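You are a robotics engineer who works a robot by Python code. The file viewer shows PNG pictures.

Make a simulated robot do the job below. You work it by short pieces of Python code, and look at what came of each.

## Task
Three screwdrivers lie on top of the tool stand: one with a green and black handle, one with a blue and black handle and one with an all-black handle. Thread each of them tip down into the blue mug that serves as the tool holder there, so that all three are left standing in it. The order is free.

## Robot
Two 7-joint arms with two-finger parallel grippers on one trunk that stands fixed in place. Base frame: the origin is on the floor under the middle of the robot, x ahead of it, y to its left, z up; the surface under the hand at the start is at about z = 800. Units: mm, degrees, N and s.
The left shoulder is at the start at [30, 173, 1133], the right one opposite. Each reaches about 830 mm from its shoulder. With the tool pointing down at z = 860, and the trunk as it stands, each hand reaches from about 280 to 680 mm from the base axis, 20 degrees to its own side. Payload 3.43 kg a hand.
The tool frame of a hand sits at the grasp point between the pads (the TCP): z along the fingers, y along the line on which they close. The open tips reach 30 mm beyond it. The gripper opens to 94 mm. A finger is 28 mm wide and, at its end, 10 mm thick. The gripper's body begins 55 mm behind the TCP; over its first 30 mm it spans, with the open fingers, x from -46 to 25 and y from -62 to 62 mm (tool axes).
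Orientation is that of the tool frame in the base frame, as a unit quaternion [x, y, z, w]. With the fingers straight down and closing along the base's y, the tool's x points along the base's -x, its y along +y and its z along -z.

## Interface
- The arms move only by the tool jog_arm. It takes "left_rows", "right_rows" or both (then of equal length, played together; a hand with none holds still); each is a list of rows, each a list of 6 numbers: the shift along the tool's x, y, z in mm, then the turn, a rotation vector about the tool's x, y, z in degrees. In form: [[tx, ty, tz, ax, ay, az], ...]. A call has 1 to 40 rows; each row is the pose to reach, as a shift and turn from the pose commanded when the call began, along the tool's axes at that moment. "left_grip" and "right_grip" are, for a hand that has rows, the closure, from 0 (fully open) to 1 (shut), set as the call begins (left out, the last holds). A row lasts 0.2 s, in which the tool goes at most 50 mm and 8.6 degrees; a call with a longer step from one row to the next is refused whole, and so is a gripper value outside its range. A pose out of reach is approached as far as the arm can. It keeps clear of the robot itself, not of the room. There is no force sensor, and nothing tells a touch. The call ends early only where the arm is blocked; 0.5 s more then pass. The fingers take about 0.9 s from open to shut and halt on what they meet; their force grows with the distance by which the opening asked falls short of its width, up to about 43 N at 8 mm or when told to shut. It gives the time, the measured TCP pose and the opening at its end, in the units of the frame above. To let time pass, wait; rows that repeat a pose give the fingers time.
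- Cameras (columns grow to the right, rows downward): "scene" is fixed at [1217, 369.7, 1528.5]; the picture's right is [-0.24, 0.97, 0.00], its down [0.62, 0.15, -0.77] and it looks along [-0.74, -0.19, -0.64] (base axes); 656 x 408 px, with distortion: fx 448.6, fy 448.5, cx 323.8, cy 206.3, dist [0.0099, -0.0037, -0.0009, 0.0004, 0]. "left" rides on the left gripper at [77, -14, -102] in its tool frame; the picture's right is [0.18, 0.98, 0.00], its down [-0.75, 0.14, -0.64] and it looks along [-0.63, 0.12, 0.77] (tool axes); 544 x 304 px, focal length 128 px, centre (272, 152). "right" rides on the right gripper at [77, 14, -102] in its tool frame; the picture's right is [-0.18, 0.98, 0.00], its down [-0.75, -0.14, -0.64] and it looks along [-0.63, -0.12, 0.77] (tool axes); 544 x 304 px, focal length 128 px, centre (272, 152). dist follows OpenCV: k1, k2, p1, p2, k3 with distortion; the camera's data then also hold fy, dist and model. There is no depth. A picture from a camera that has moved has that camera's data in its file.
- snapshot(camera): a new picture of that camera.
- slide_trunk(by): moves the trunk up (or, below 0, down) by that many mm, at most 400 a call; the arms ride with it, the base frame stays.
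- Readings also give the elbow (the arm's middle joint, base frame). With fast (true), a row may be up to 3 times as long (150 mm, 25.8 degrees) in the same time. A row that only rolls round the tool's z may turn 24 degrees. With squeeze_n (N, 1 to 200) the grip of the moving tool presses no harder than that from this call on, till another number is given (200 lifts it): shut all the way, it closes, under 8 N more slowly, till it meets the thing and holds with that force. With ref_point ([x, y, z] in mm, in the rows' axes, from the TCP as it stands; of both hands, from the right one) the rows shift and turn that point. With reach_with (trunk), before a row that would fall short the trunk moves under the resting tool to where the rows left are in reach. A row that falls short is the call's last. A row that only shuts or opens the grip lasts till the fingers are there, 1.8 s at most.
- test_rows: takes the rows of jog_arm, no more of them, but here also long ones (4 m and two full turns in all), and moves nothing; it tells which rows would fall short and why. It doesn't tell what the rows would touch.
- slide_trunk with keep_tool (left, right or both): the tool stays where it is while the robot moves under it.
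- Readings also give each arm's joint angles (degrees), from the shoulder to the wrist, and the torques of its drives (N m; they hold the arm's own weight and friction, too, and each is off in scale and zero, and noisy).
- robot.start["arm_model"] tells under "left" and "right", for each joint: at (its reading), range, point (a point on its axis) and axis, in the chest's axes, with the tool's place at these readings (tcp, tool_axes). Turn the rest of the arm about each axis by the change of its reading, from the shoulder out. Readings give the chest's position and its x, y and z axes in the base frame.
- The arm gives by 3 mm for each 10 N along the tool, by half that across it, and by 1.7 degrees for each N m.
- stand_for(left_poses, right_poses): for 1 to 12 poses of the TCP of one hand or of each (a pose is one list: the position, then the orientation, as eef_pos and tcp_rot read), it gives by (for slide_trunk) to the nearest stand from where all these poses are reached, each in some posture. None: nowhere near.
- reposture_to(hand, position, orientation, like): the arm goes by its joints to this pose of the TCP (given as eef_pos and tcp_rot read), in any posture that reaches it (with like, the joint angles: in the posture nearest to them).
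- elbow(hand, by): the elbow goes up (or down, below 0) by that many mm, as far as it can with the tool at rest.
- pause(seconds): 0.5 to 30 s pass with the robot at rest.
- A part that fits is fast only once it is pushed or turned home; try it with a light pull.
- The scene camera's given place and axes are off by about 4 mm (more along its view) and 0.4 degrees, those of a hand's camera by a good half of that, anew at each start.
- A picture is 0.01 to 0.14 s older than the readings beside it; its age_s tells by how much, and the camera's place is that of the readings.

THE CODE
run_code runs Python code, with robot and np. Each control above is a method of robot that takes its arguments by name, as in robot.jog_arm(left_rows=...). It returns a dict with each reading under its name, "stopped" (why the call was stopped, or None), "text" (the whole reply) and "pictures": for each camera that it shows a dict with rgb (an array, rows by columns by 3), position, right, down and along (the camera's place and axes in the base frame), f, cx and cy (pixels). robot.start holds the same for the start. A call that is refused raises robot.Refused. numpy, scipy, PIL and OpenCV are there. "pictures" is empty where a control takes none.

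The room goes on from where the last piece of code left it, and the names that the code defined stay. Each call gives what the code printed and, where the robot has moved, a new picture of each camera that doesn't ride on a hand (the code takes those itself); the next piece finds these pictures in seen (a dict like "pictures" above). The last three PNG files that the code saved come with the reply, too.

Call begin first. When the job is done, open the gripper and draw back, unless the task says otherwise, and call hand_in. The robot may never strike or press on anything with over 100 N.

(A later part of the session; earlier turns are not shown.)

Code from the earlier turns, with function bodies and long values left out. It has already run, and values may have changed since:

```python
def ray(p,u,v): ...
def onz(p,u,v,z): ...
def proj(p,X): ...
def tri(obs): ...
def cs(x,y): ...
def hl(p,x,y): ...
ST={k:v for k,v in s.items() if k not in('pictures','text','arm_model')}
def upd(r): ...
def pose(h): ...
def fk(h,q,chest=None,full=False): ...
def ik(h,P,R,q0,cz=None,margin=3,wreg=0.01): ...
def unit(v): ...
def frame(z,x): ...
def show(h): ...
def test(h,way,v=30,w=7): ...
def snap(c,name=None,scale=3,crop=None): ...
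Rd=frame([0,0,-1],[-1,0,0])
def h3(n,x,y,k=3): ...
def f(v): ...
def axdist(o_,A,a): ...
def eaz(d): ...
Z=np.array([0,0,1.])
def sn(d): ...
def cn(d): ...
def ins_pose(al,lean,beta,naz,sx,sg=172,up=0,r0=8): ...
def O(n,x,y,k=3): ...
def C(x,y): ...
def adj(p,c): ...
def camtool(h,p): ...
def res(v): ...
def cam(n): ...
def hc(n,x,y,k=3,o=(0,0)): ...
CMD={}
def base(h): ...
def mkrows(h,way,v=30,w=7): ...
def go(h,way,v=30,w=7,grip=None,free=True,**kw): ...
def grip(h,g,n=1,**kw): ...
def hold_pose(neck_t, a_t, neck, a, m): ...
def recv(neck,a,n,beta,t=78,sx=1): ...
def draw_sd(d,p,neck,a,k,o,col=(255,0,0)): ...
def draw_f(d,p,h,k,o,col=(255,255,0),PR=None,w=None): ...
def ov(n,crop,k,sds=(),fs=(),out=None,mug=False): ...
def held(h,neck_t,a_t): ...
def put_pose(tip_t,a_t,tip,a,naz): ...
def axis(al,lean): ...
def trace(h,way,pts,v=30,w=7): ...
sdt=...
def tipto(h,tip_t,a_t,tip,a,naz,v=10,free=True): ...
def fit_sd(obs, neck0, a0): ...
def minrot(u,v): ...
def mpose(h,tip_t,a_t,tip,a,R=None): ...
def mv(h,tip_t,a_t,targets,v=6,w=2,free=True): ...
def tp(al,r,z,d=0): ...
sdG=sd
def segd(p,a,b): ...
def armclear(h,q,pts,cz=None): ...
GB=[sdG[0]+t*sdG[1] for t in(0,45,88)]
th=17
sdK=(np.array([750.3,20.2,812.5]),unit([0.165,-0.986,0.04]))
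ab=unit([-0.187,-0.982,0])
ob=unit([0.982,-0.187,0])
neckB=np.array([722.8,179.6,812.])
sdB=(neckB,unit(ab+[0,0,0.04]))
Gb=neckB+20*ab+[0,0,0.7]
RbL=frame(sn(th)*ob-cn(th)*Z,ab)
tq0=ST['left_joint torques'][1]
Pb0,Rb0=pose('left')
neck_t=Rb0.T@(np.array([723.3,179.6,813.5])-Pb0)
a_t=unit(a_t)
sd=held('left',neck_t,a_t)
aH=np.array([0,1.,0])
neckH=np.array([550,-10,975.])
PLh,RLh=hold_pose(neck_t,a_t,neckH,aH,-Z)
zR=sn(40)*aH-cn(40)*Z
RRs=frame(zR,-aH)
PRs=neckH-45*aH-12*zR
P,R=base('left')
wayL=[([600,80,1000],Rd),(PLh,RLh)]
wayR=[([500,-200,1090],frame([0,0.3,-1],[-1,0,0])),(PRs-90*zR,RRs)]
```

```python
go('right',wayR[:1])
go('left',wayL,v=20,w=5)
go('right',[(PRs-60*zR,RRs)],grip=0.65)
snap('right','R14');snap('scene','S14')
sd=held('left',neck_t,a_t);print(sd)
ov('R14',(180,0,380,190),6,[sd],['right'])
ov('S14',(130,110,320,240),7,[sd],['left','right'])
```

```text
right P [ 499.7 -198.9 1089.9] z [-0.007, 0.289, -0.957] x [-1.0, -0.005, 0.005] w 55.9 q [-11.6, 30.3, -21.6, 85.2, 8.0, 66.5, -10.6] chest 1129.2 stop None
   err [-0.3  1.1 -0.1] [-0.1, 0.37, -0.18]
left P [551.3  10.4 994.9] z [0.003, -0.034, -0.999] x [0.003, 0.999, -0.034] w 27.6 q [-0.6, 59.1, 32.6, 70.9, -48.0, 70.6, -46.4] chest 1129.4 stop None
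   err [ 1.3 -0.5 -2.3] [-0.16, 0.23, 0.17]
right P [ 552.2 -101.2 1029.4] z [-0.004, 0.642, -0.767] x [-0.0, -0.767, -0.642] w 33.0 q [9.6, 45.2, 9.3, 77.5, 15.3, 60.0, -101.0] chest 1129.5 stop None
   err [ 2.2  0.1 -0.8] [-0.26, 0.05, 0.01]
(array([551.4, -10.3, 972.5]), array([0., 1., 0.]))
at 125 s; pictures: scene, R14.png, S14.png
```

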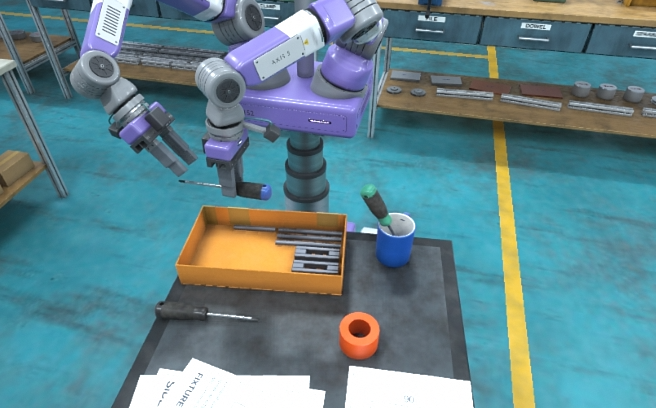

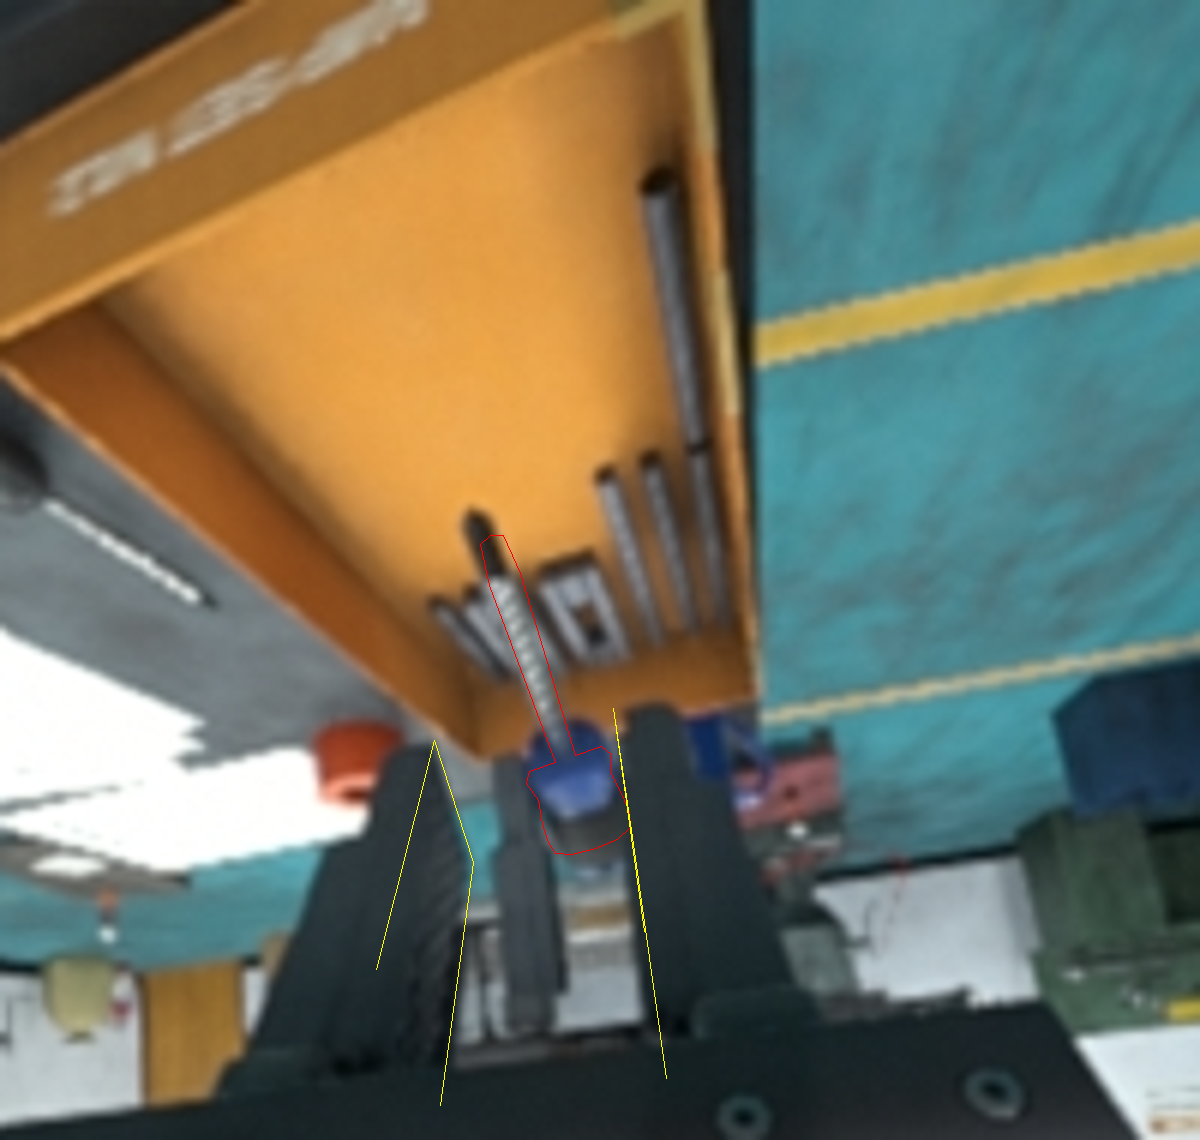

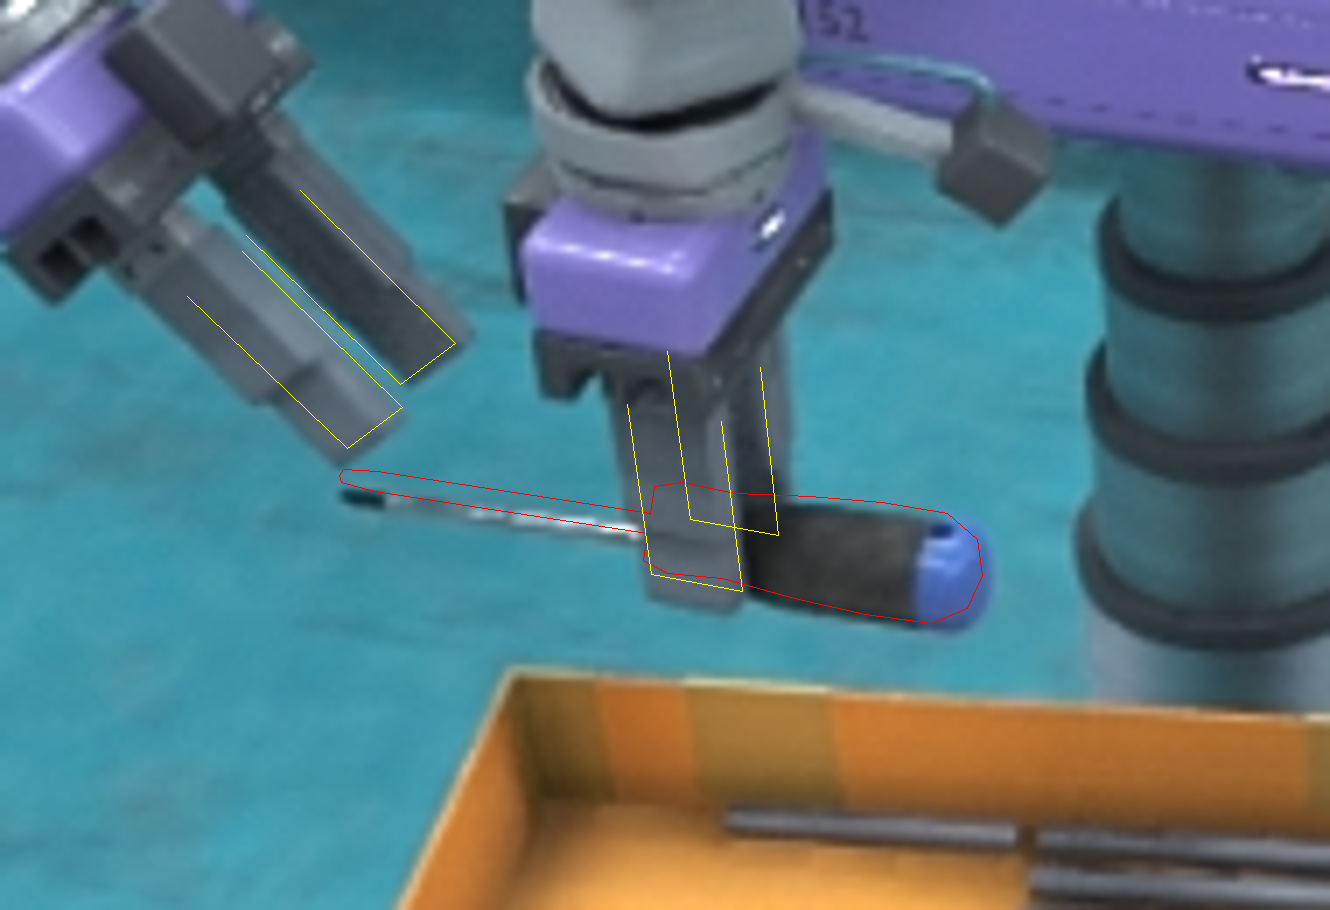

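```python
tipB,e=tri([hc('R14',476,508,6,(180,0)),hc('S14',340,495,7,(130,110))]);print(tipB,e)
seB,e=tri([hc('R14',497,578,6,(180,0)),hc('S14',386,502,7,(130,110))]);print(seB,e)
PRs=np.array([552.0,-52,971.0])-10*zR
go('right',[(PRs,RRs)],v=10)
grip('right',1.0,squeeze_n=200)
snap('right','R14');snap('scene','S14')
ov('R14',(180,0,380,190),6,[sd],['right'])
ov('S14',(130,110,320,240),7,[sd],['left','right'])
```

```text
[ 553.1 -110.1  966.3] [0.2, 0.2]
[553.8 -93.8 967.8] [0.9, 0.9]
right P [550.9 -58.1 979. ] z [-0.002, 0.641, -0.768] x [-0.004, -0.768, -0.641] w 33.0 q [7.6, 51.2, 10.1, 79.4, 15.4, 51.5, -100.9] chest 1129.5 stop None
   err [-1.1  0.3  0.3] [-0.1, 0.16, 0.21]
right P [550.9 -58.1 979.1] z [-0.005, 0.643, -0.766] x [-0.003, -0.766, -0.643] w 9.2 q [7.6, 51.2, 10.1, 79.3, 15.4, 51.6, -100.9] chest 1129.5 stop None
at 128 s; pictures: scene, R14.png, S14.png
```

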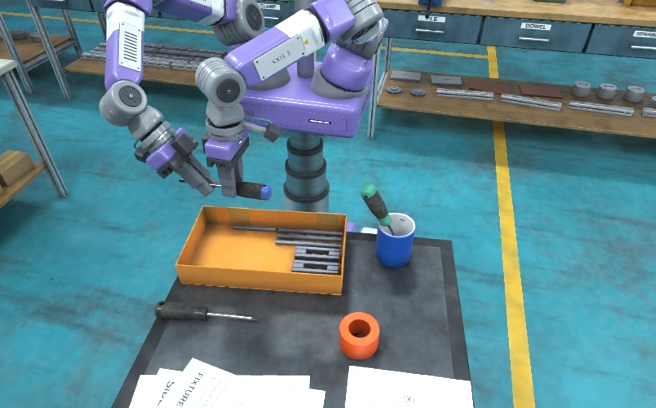

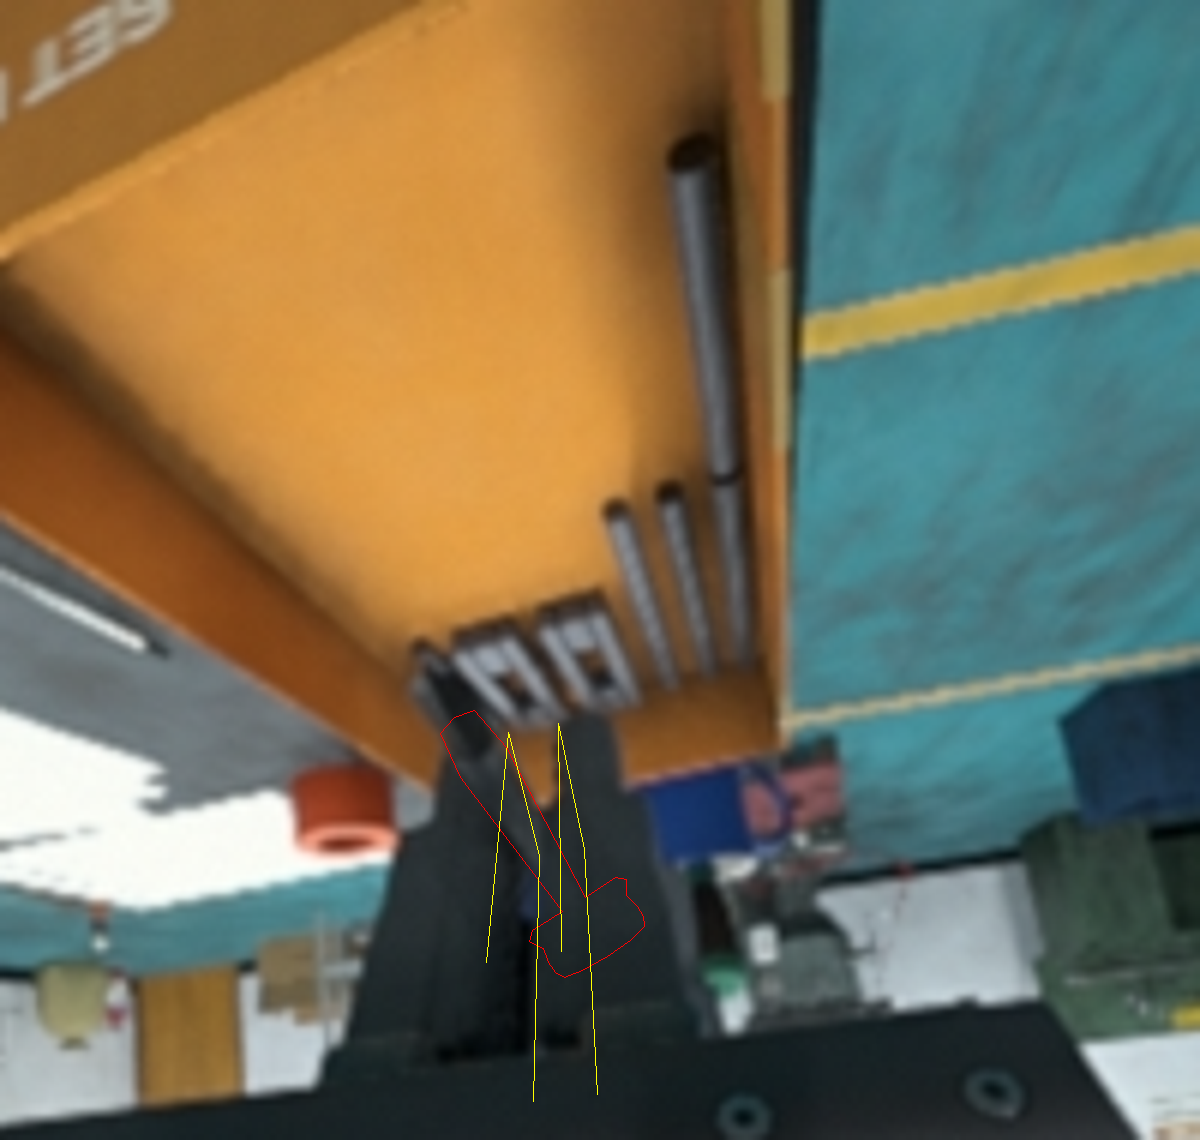

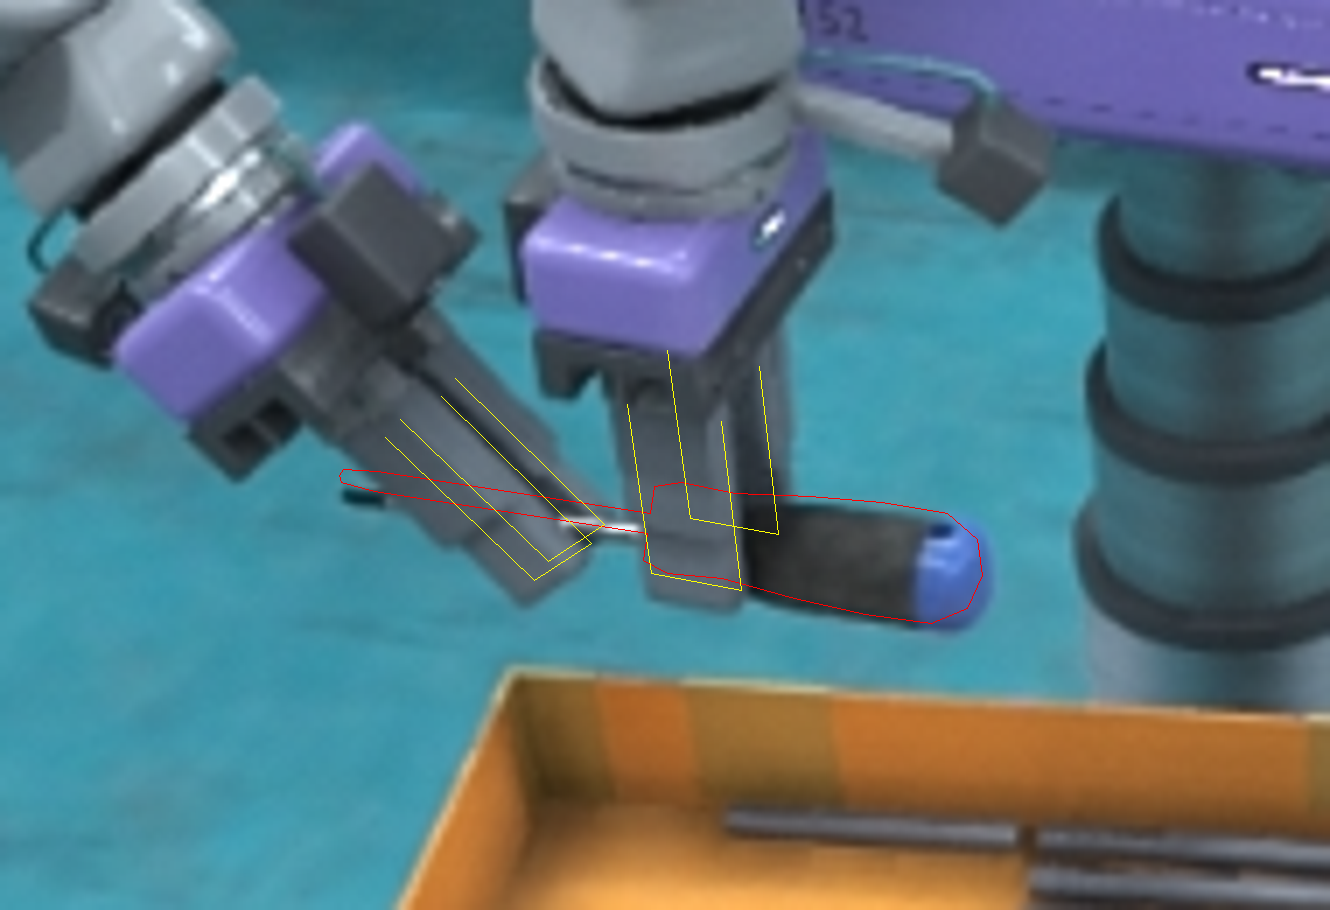

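```python
grip('right',1.0,n=4)
print(ST['right_joint torques'],ST['left_joint torques'],ST['left_width'])
```

```text
right P [550.9 -58.1 979. ] z [-0.005, 0.643, -0.766] x [-0.003, -0.766, -0.643] w 9.2 q [7.6, 51.2, 10.1, 79.3, 15.4, 51.6, -100.9] chest 1129.5 stop None
[-4.58, -17.74, 4.45, -2.33, 0.32, -0.08, 0.27] [-6.01, -16.52, 4.26, -4.25, -0.09, 0.01, 0.02] 27.6
at 129 s; pictures: scene
```

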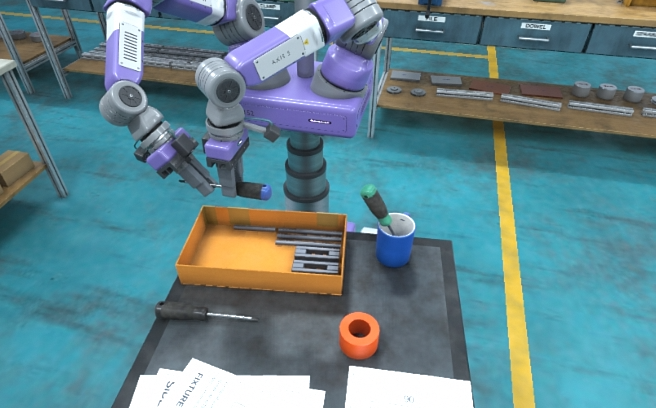

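```python
grip('left',1-38/94.)
upd(robot.pause(seconds=1.0));print(ST['right_width'])
snap('scene','S15');snap('left','L15')
ov('S15',(130,110,320,240),7,[sd],[])
ov('L15',(210,40,340,190),6,[sd],[])
```

```text
left P [551.3  10.4 995. ] z [0.003, -0.034, -0.999] x [0.003, 0.999, -0.034] w 38.4 q [-0.6, 59.1, 32.6, 70.9, -48.0, 70.5, -46.4] chest 1129.5 stop None
9.2
at 131 s; pictures: scene, S15.png, L15.png
```

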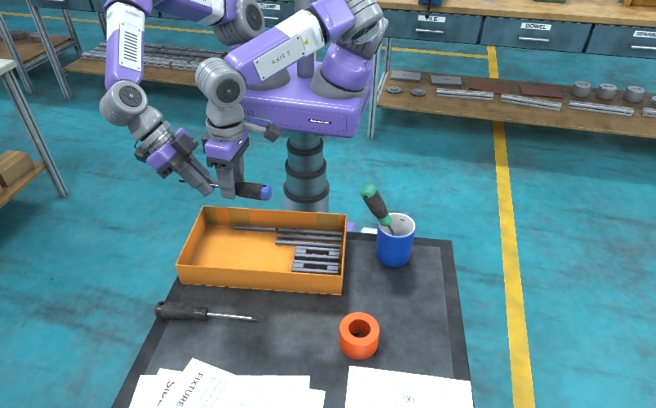

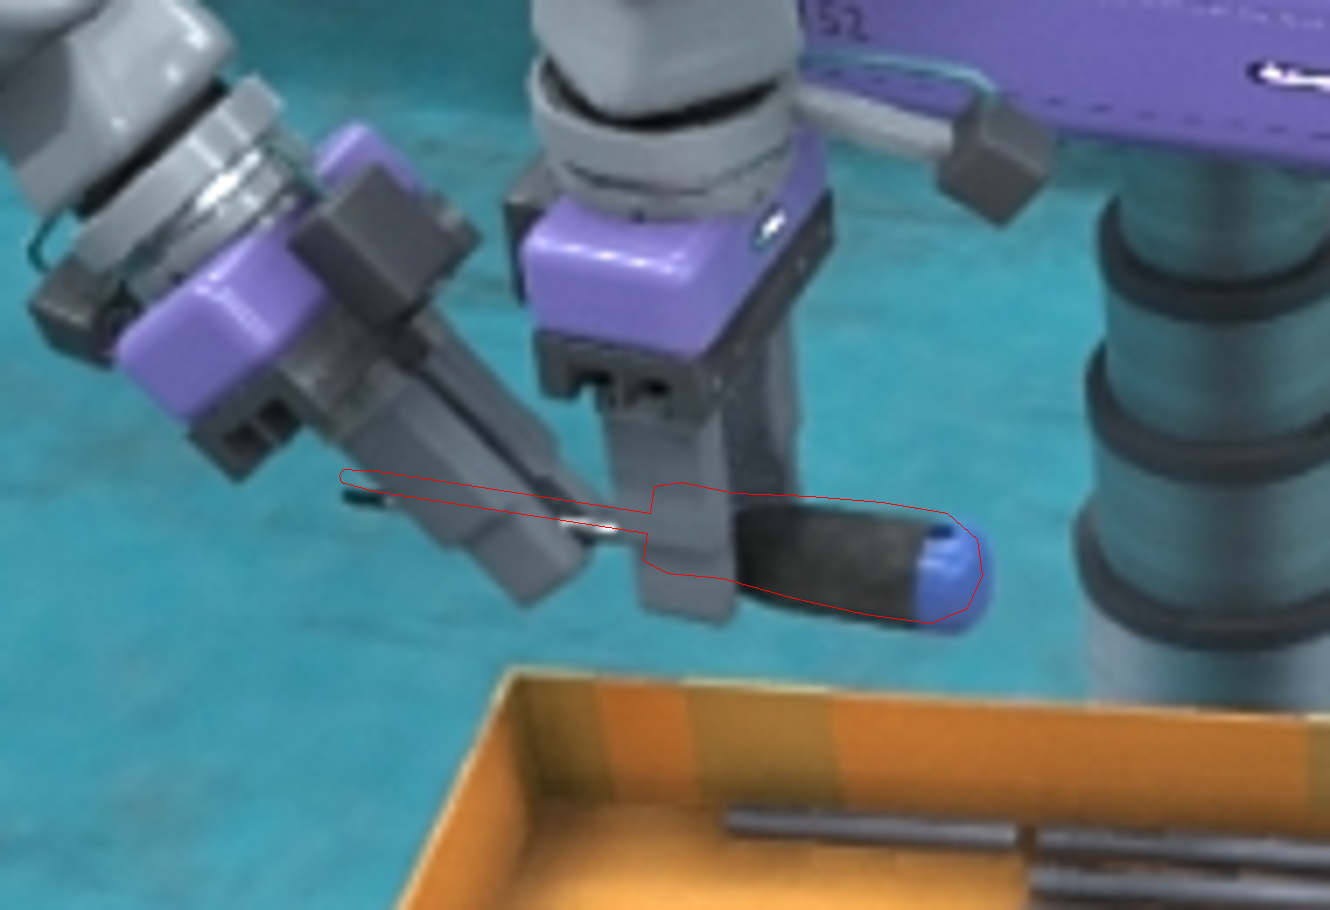

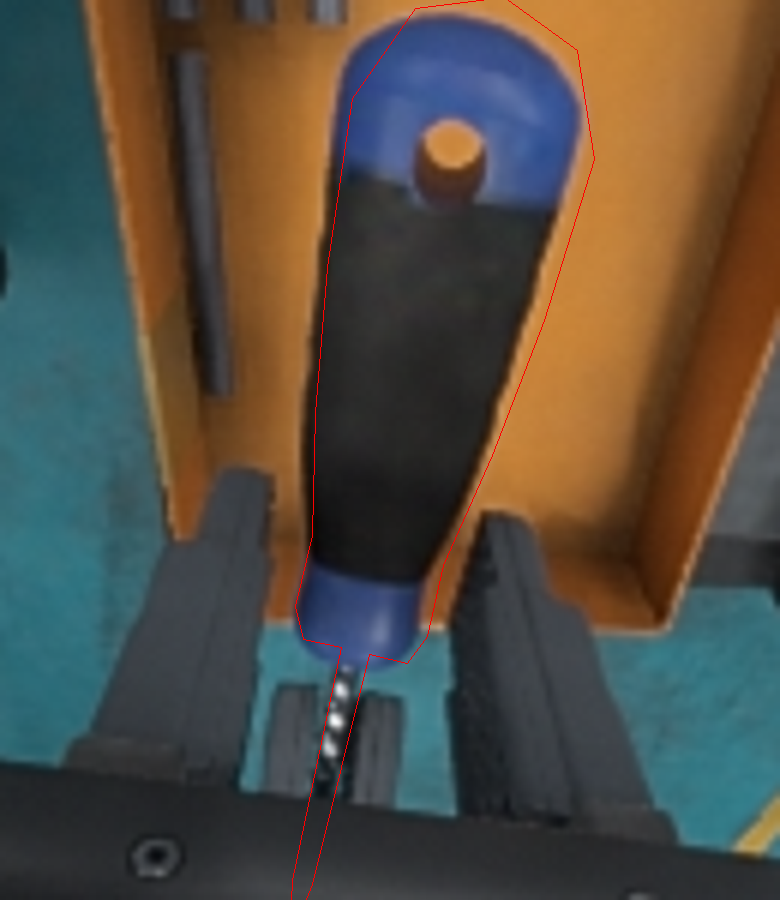

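```python
neckS=np.array([551.2,-9.5,970.]);aS=unit([-0.01,1,0.02])
PL2,RL2=recv(neckS,aS,-Z,35,t=78)
P,R=base('left')
way=[(P+[0,10,60],R),([530,130,1090],frame([0,-0.3,-1],[-1,0,0])),(PL2-75*RL2[:,2],RL2)]
test('left',way+[(PL2,RL2)])
T=trace('left',way+[(PL2,RL2)],[[77,-14,-102],[-46,0,-110],[0,0,-205],[0,62,-70],[0,-62,-70]]).reshape(-1,3)
print('dist to green butt',np.linalg.norm(T-GB[-1],axis=1).min())
go('left',way,grip=0.38,v=25)
print(armclear('left',ST['left_joint angles'],GB))
snap('scene','S16');snap('left','L16')
ov('S16',(160,110,400,240),6,[(neckS,aS)],['left'])
ov('L16',(200,20,350,190),6,[(neckS,aS)],['left'])
```

```text
left hand would fall short: row 30, 31, 32, 33 (row 30: joint 7 at its end (1 is at the shoulder); short by 1.0 mm and 53.0 degrees; another posture of the arm reaches the last pose; with reach_with the robot looks for a place from which the rows are in reach)
dist to green butt 97.0490919297987
left P [ 549.1  129.3 1013.9] z [0.013, -0.808, -0.589] x [0.009, -0.589, 0.808] w 58.4 q [24.0, 50.1, 20.0, 76.4, 20.5, 62.6, 69.9] chest 1130.9 stop None
   err [-0.7  0.3 -1.9] [0.27, 0.07, -0.2]
[372, 301, 175, 137]
at 137 s; pictures: scene, S16.png, L16.png
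```

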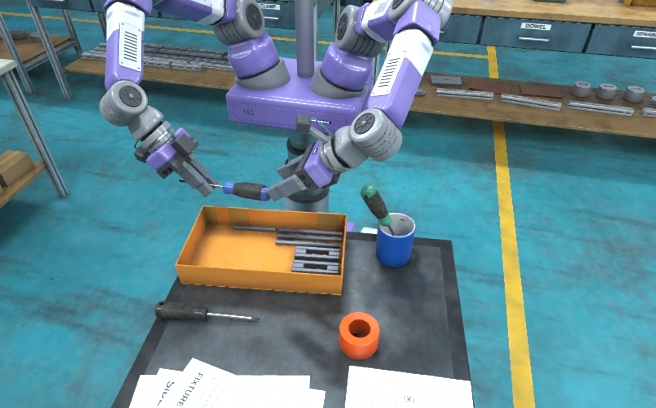

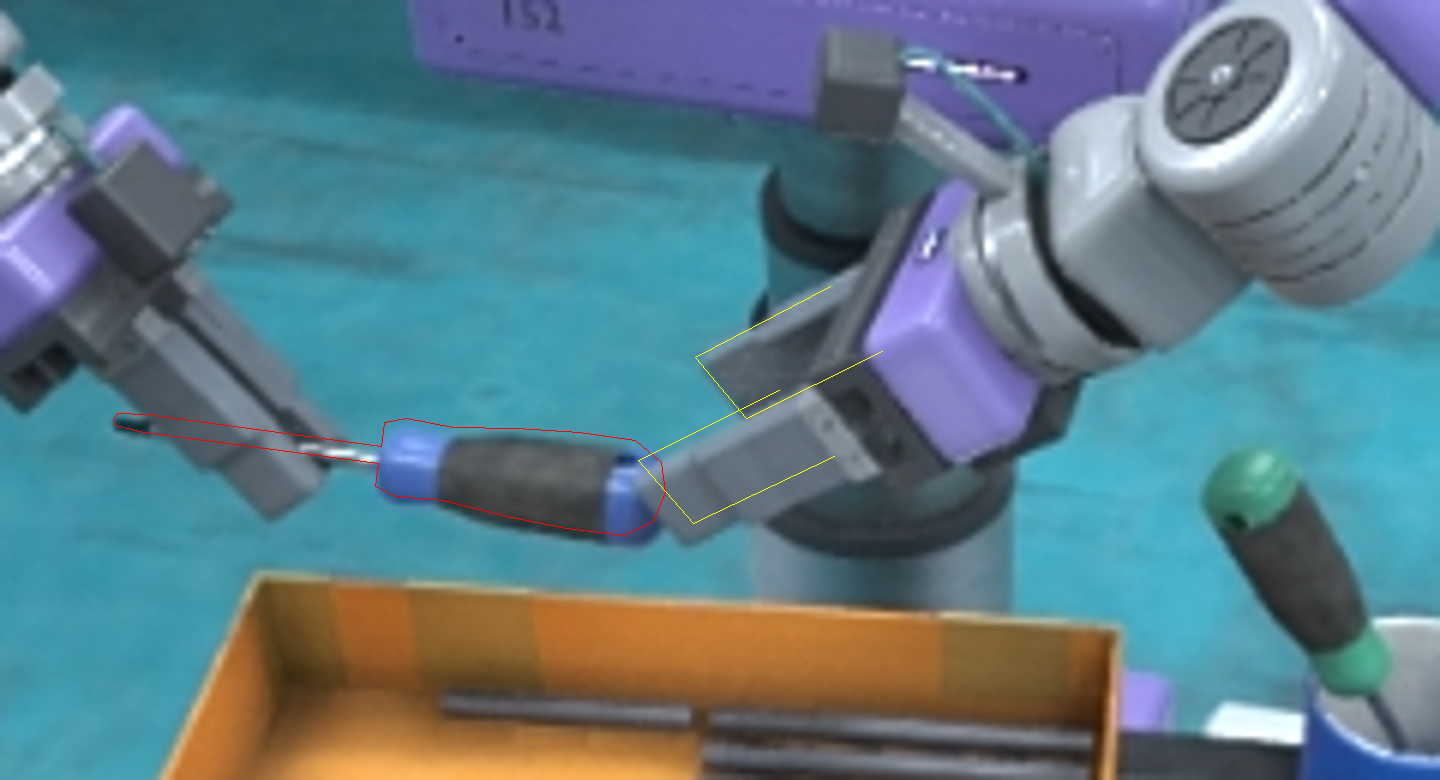

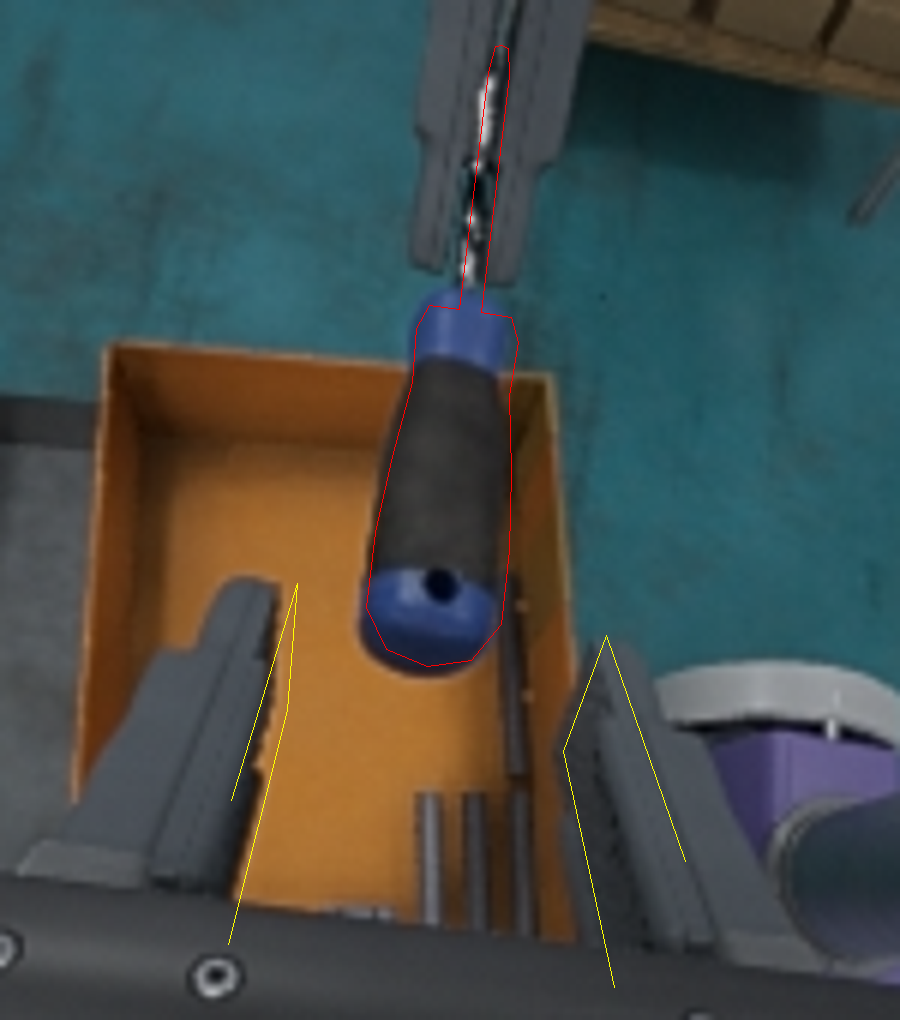

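```python
PL2b=PL2+[0.5,1,-2]
r=test('left',[(PL2b,RL2)],v=12)
if 'every row' in r['text']:
    go('left',[(PL2b,RL2)],v=12)
    print(armclear('left',ST['left_joint angles'],GB))
snap('scene','S16');snap('left','L16')
ov('S16',(160,110,400,240),6,[(neckS,aS)],['left'])
ov('L16',(200,20,350,190),6,[(neckS,aS)],['left'])
```

```text
every row is in reach
left P [549.3  68.6 968.9] z [0.007, -0.807, -0.59] x [0.008, -0.59, 0.807] w 58.4 q [20.9, 56.0, 21.7, 79.2, 19.8, 52.8, 70.0] chest 1129.7 stop None
   err [-1.6 -0.9 -0.7] [-0.06, -0.04, -0.09]
[339, 260, 139, 135]
at 139 s; pictures: scene, S16.png, L16.png
```

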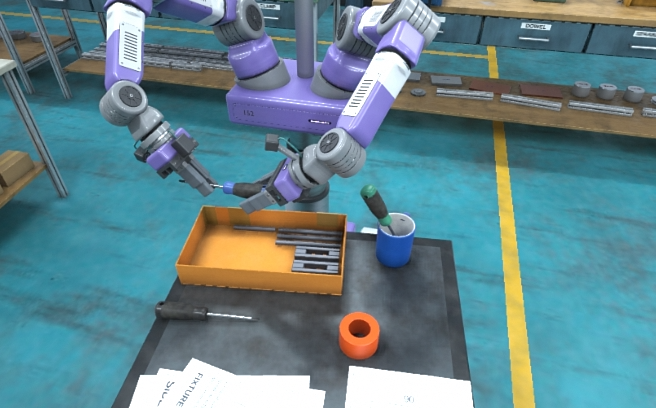

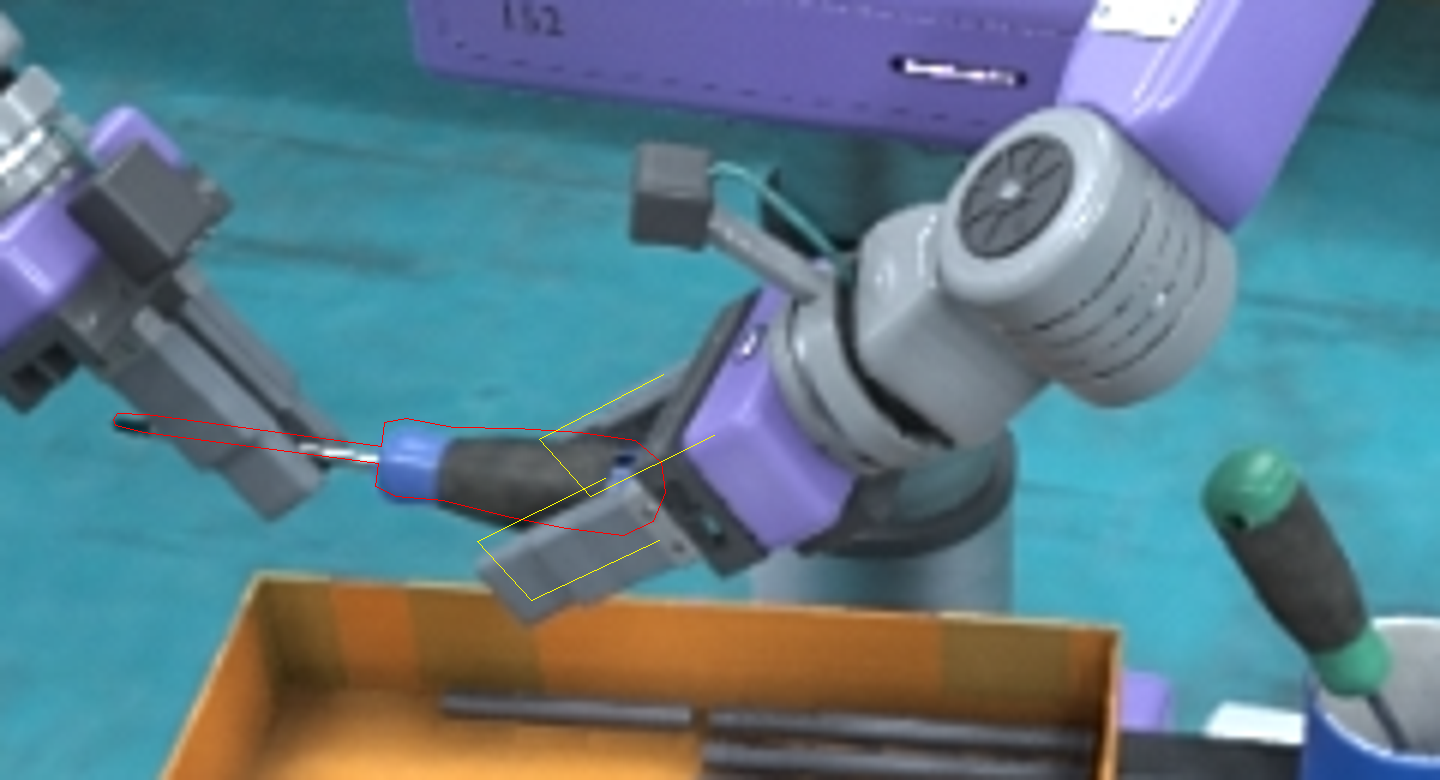

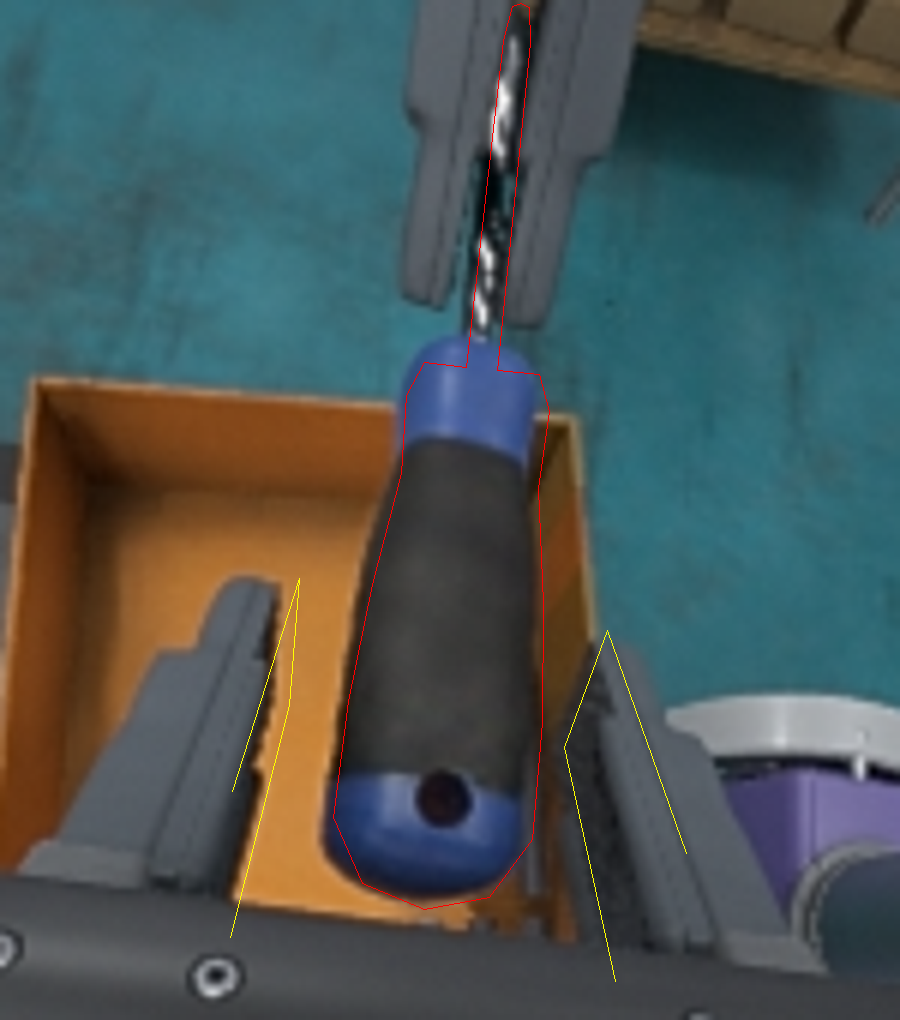

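```python
grip('left',1.0,squeeze_n=200)
if 27<ST['left_width']<36:
    grip('right',0.6)
    P,R=base('right')
    go('right',[(P-60*R[:,2],R)],v=12)
    go('right',[(P-110*R[:,2]+[0,-60,-30],R)],v=20)
snap('scene','S17');snap('left','L17');snap('right','R17')
ov('S17',(160,110,400,240),6,[(neckS,aS)],['left'])
ov('L17',(200,0,350,190),6,[(neckS,aS)],['left'])
ov('R17',(200,60,340,190),8,[(neckS,aS)],[])
```

```text
left P [549.5  68.5 968.6] z [0.007, -0.808, -0.589] x [0.004, -0.589, 0.808] w 34.9 q [20.9, 56.0, 21.7, 79.2, 19.8, 52.8, 69.9] chest 1129.7 stop None
right P [550.9 -58.1 978.9] z [-0.004, 0.642, -0.767] x [-0.003, -0.767, -0.642] w 37.3 q [7.6, 51.1, 10.1, 79.3, 15.4, 51.6, -100.8] chest 1129.7 stop None
right P [ 551.7  -97.8 1026.4] z [-0.002, 0.639, -0.77] x [-0.004, -0.77, -0.639] w 37.3 q [9.8, 45.7, 10.0, 77.5, 14.7, 59.2, -100.4] chest 1129.7 stop None
   err [-0.  -0.9  1.6] [-0.07, 0.26, 0.15]
right P [ 551.9 -189.3 1031.6] z [-0.004, 0.642, -0.767] x [-0.001, -0.767, -0.642] w 37.3 q [17.5, 45.1, 8.3, 71.0, 14.5, 69.1, -107.1] chest 1130.6 stop None
   err [ 0.2 -0.3 -1.5] [-0.2, 0.03, 0.02]
at 144 s; pictures: scene, S17.png, L17.png, R17.png
```

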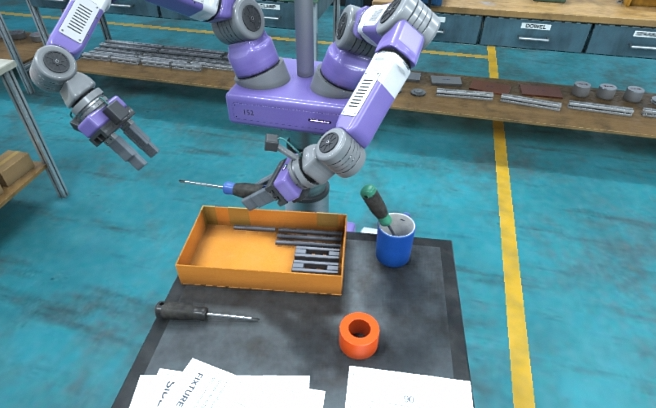

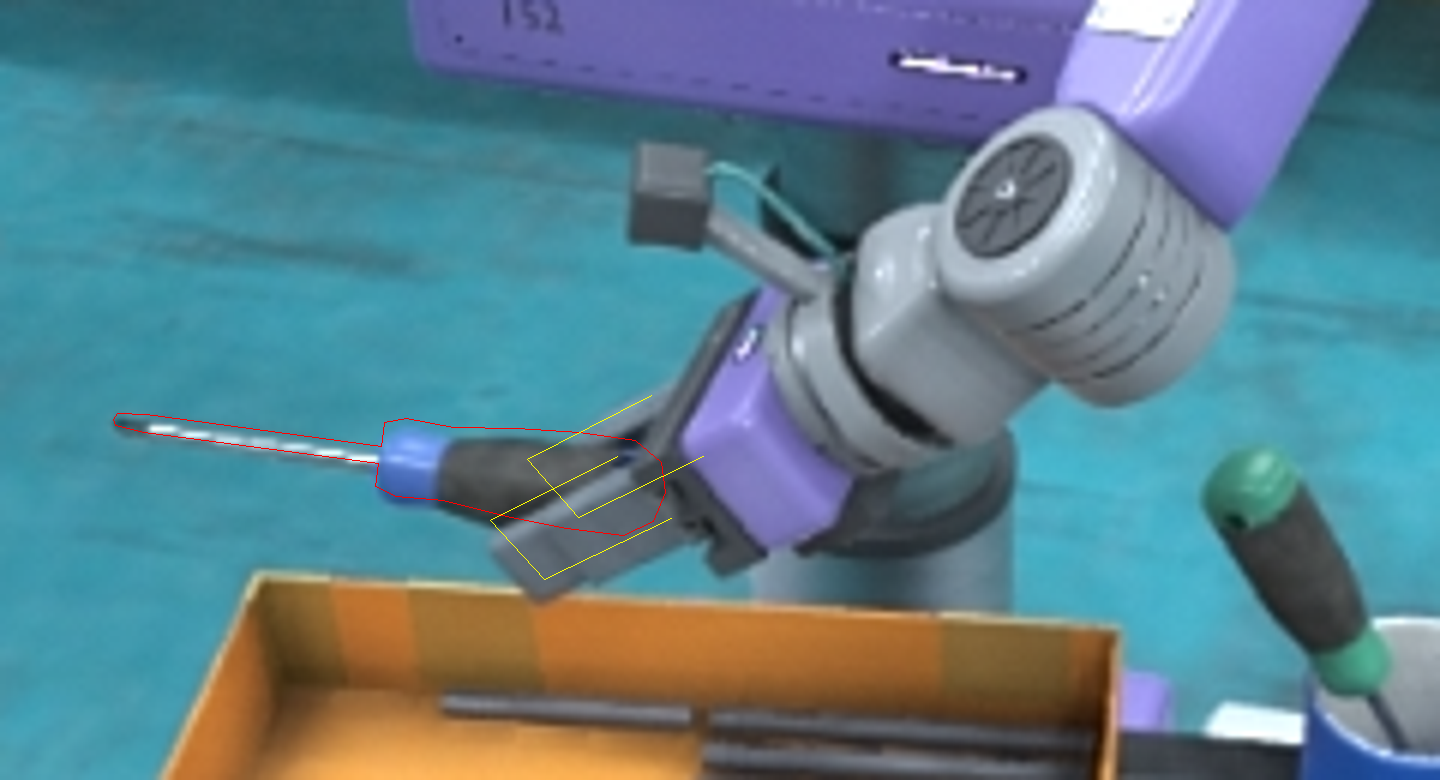

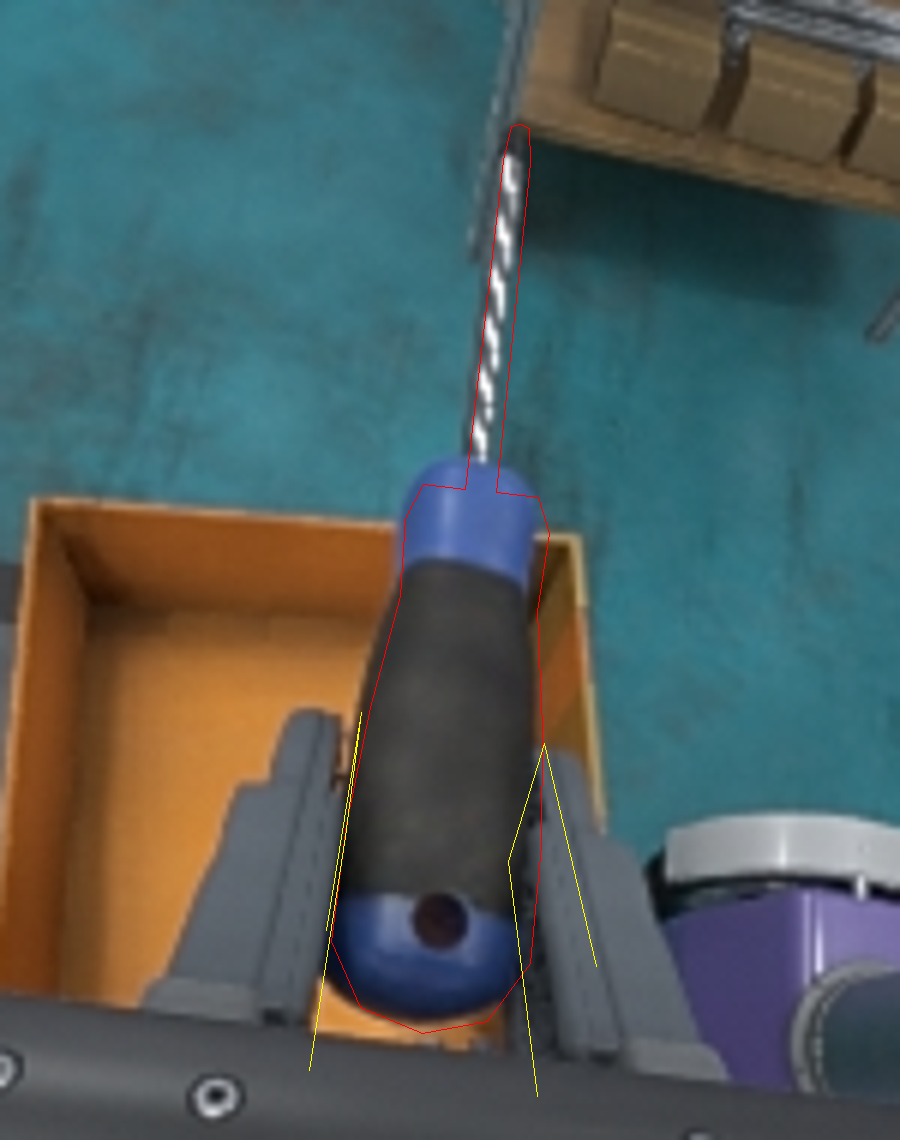

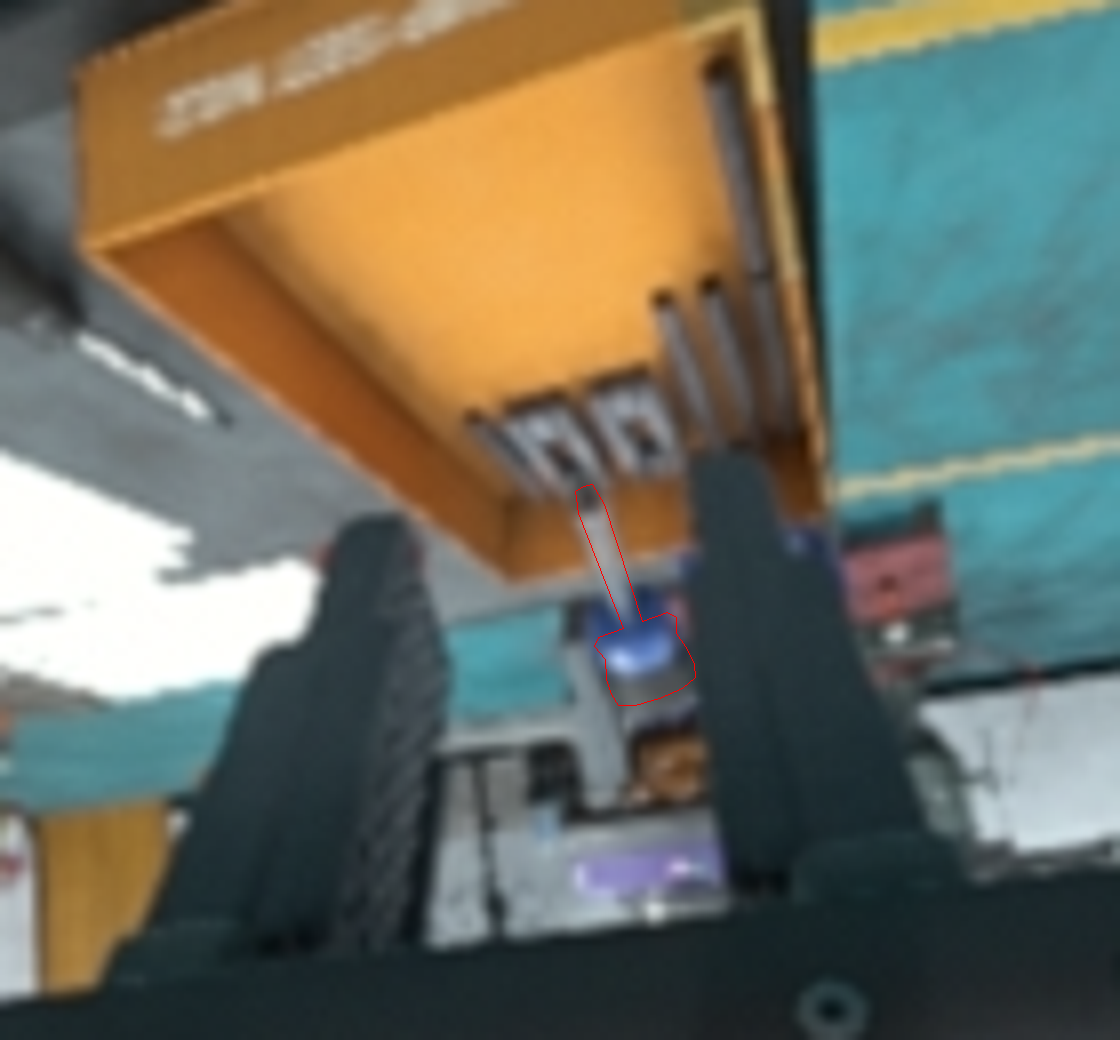

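```python
P,R=pose('left')
tipB=np.array([552.6,-110.3,967.0]);buttB=np.array([550.0,93,971.0])
tip_l=R.T@(tipB-P);a_l=R.T@unit(buttB-tipB);tip_l[1]=-0.5;a_l[1]=0;a_l=unit(a_l);print(tip_l,np.round(a_l,3).tolist())
alB=58;dB=-9;aB=axis(alB,29)
tipF=tp(alB,30,805,dB);print(tipF)
way=[put_pose(tip_l,a_l,[580,20,950],axis(85,55),75),put_pose(tip_l,a_l,[585,200,940],axis(70,25),58),put_pose(tip_l,a_l,[570,370,935],axis(58,15),58),put_pose(tip_l,a_l,tipF+125*aB,aB,58)]
r=test('left',way+[put_pose(tip_l,a_l,tipF,aB,58)])
pts=[tip_l,tip_l+100*a_l,[77,-14,-102],[-46,0,-110],[0,0,-205],[0,62,-70],[0,-62,-70]]
T=trace('left',way+[put_pose(tip_l,a_l,tipF,aB,58)],pts)
print([round(min(segd(p,GB[0],GB[-1]) for p in T[:,3*i:3*i+3])) for i in range(len(pts))])
if 'every row' in r['text']:
    go('left',way,v=25)
    snap('scene','S18');snap('left','L18')
    sd=sdt('left',tip_l,a_l,100)
    ov('S18',(330,120,480,280),6,[sd,sdG],[],mug=True)
    ov('L18',(190,0,360,190),6,[sd,sdG],[],mug=True)
```

```text
[104.3  -0.5 145.4] [-0.575, 0.0, -0.818]
[486.7 316.8 805. ]
every row is in reach
[32, 36, 91, 115, 167, 144, 127]
left P [ 566.2  443.4 1068.5] z [0.065, 0.084, -0.994] x [-0.529, -0.842, -0.106] w 34.6 q [19.3, 46.2, -1.4, 46.4, -21.5, 75.8, 40.3] chest 1130.2 stop None
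   err [ 1.1  0.2 -1.5] [0.62, 0.05, 0.11]
at 148 s; pictures: scene, S18.png, L18.png
```

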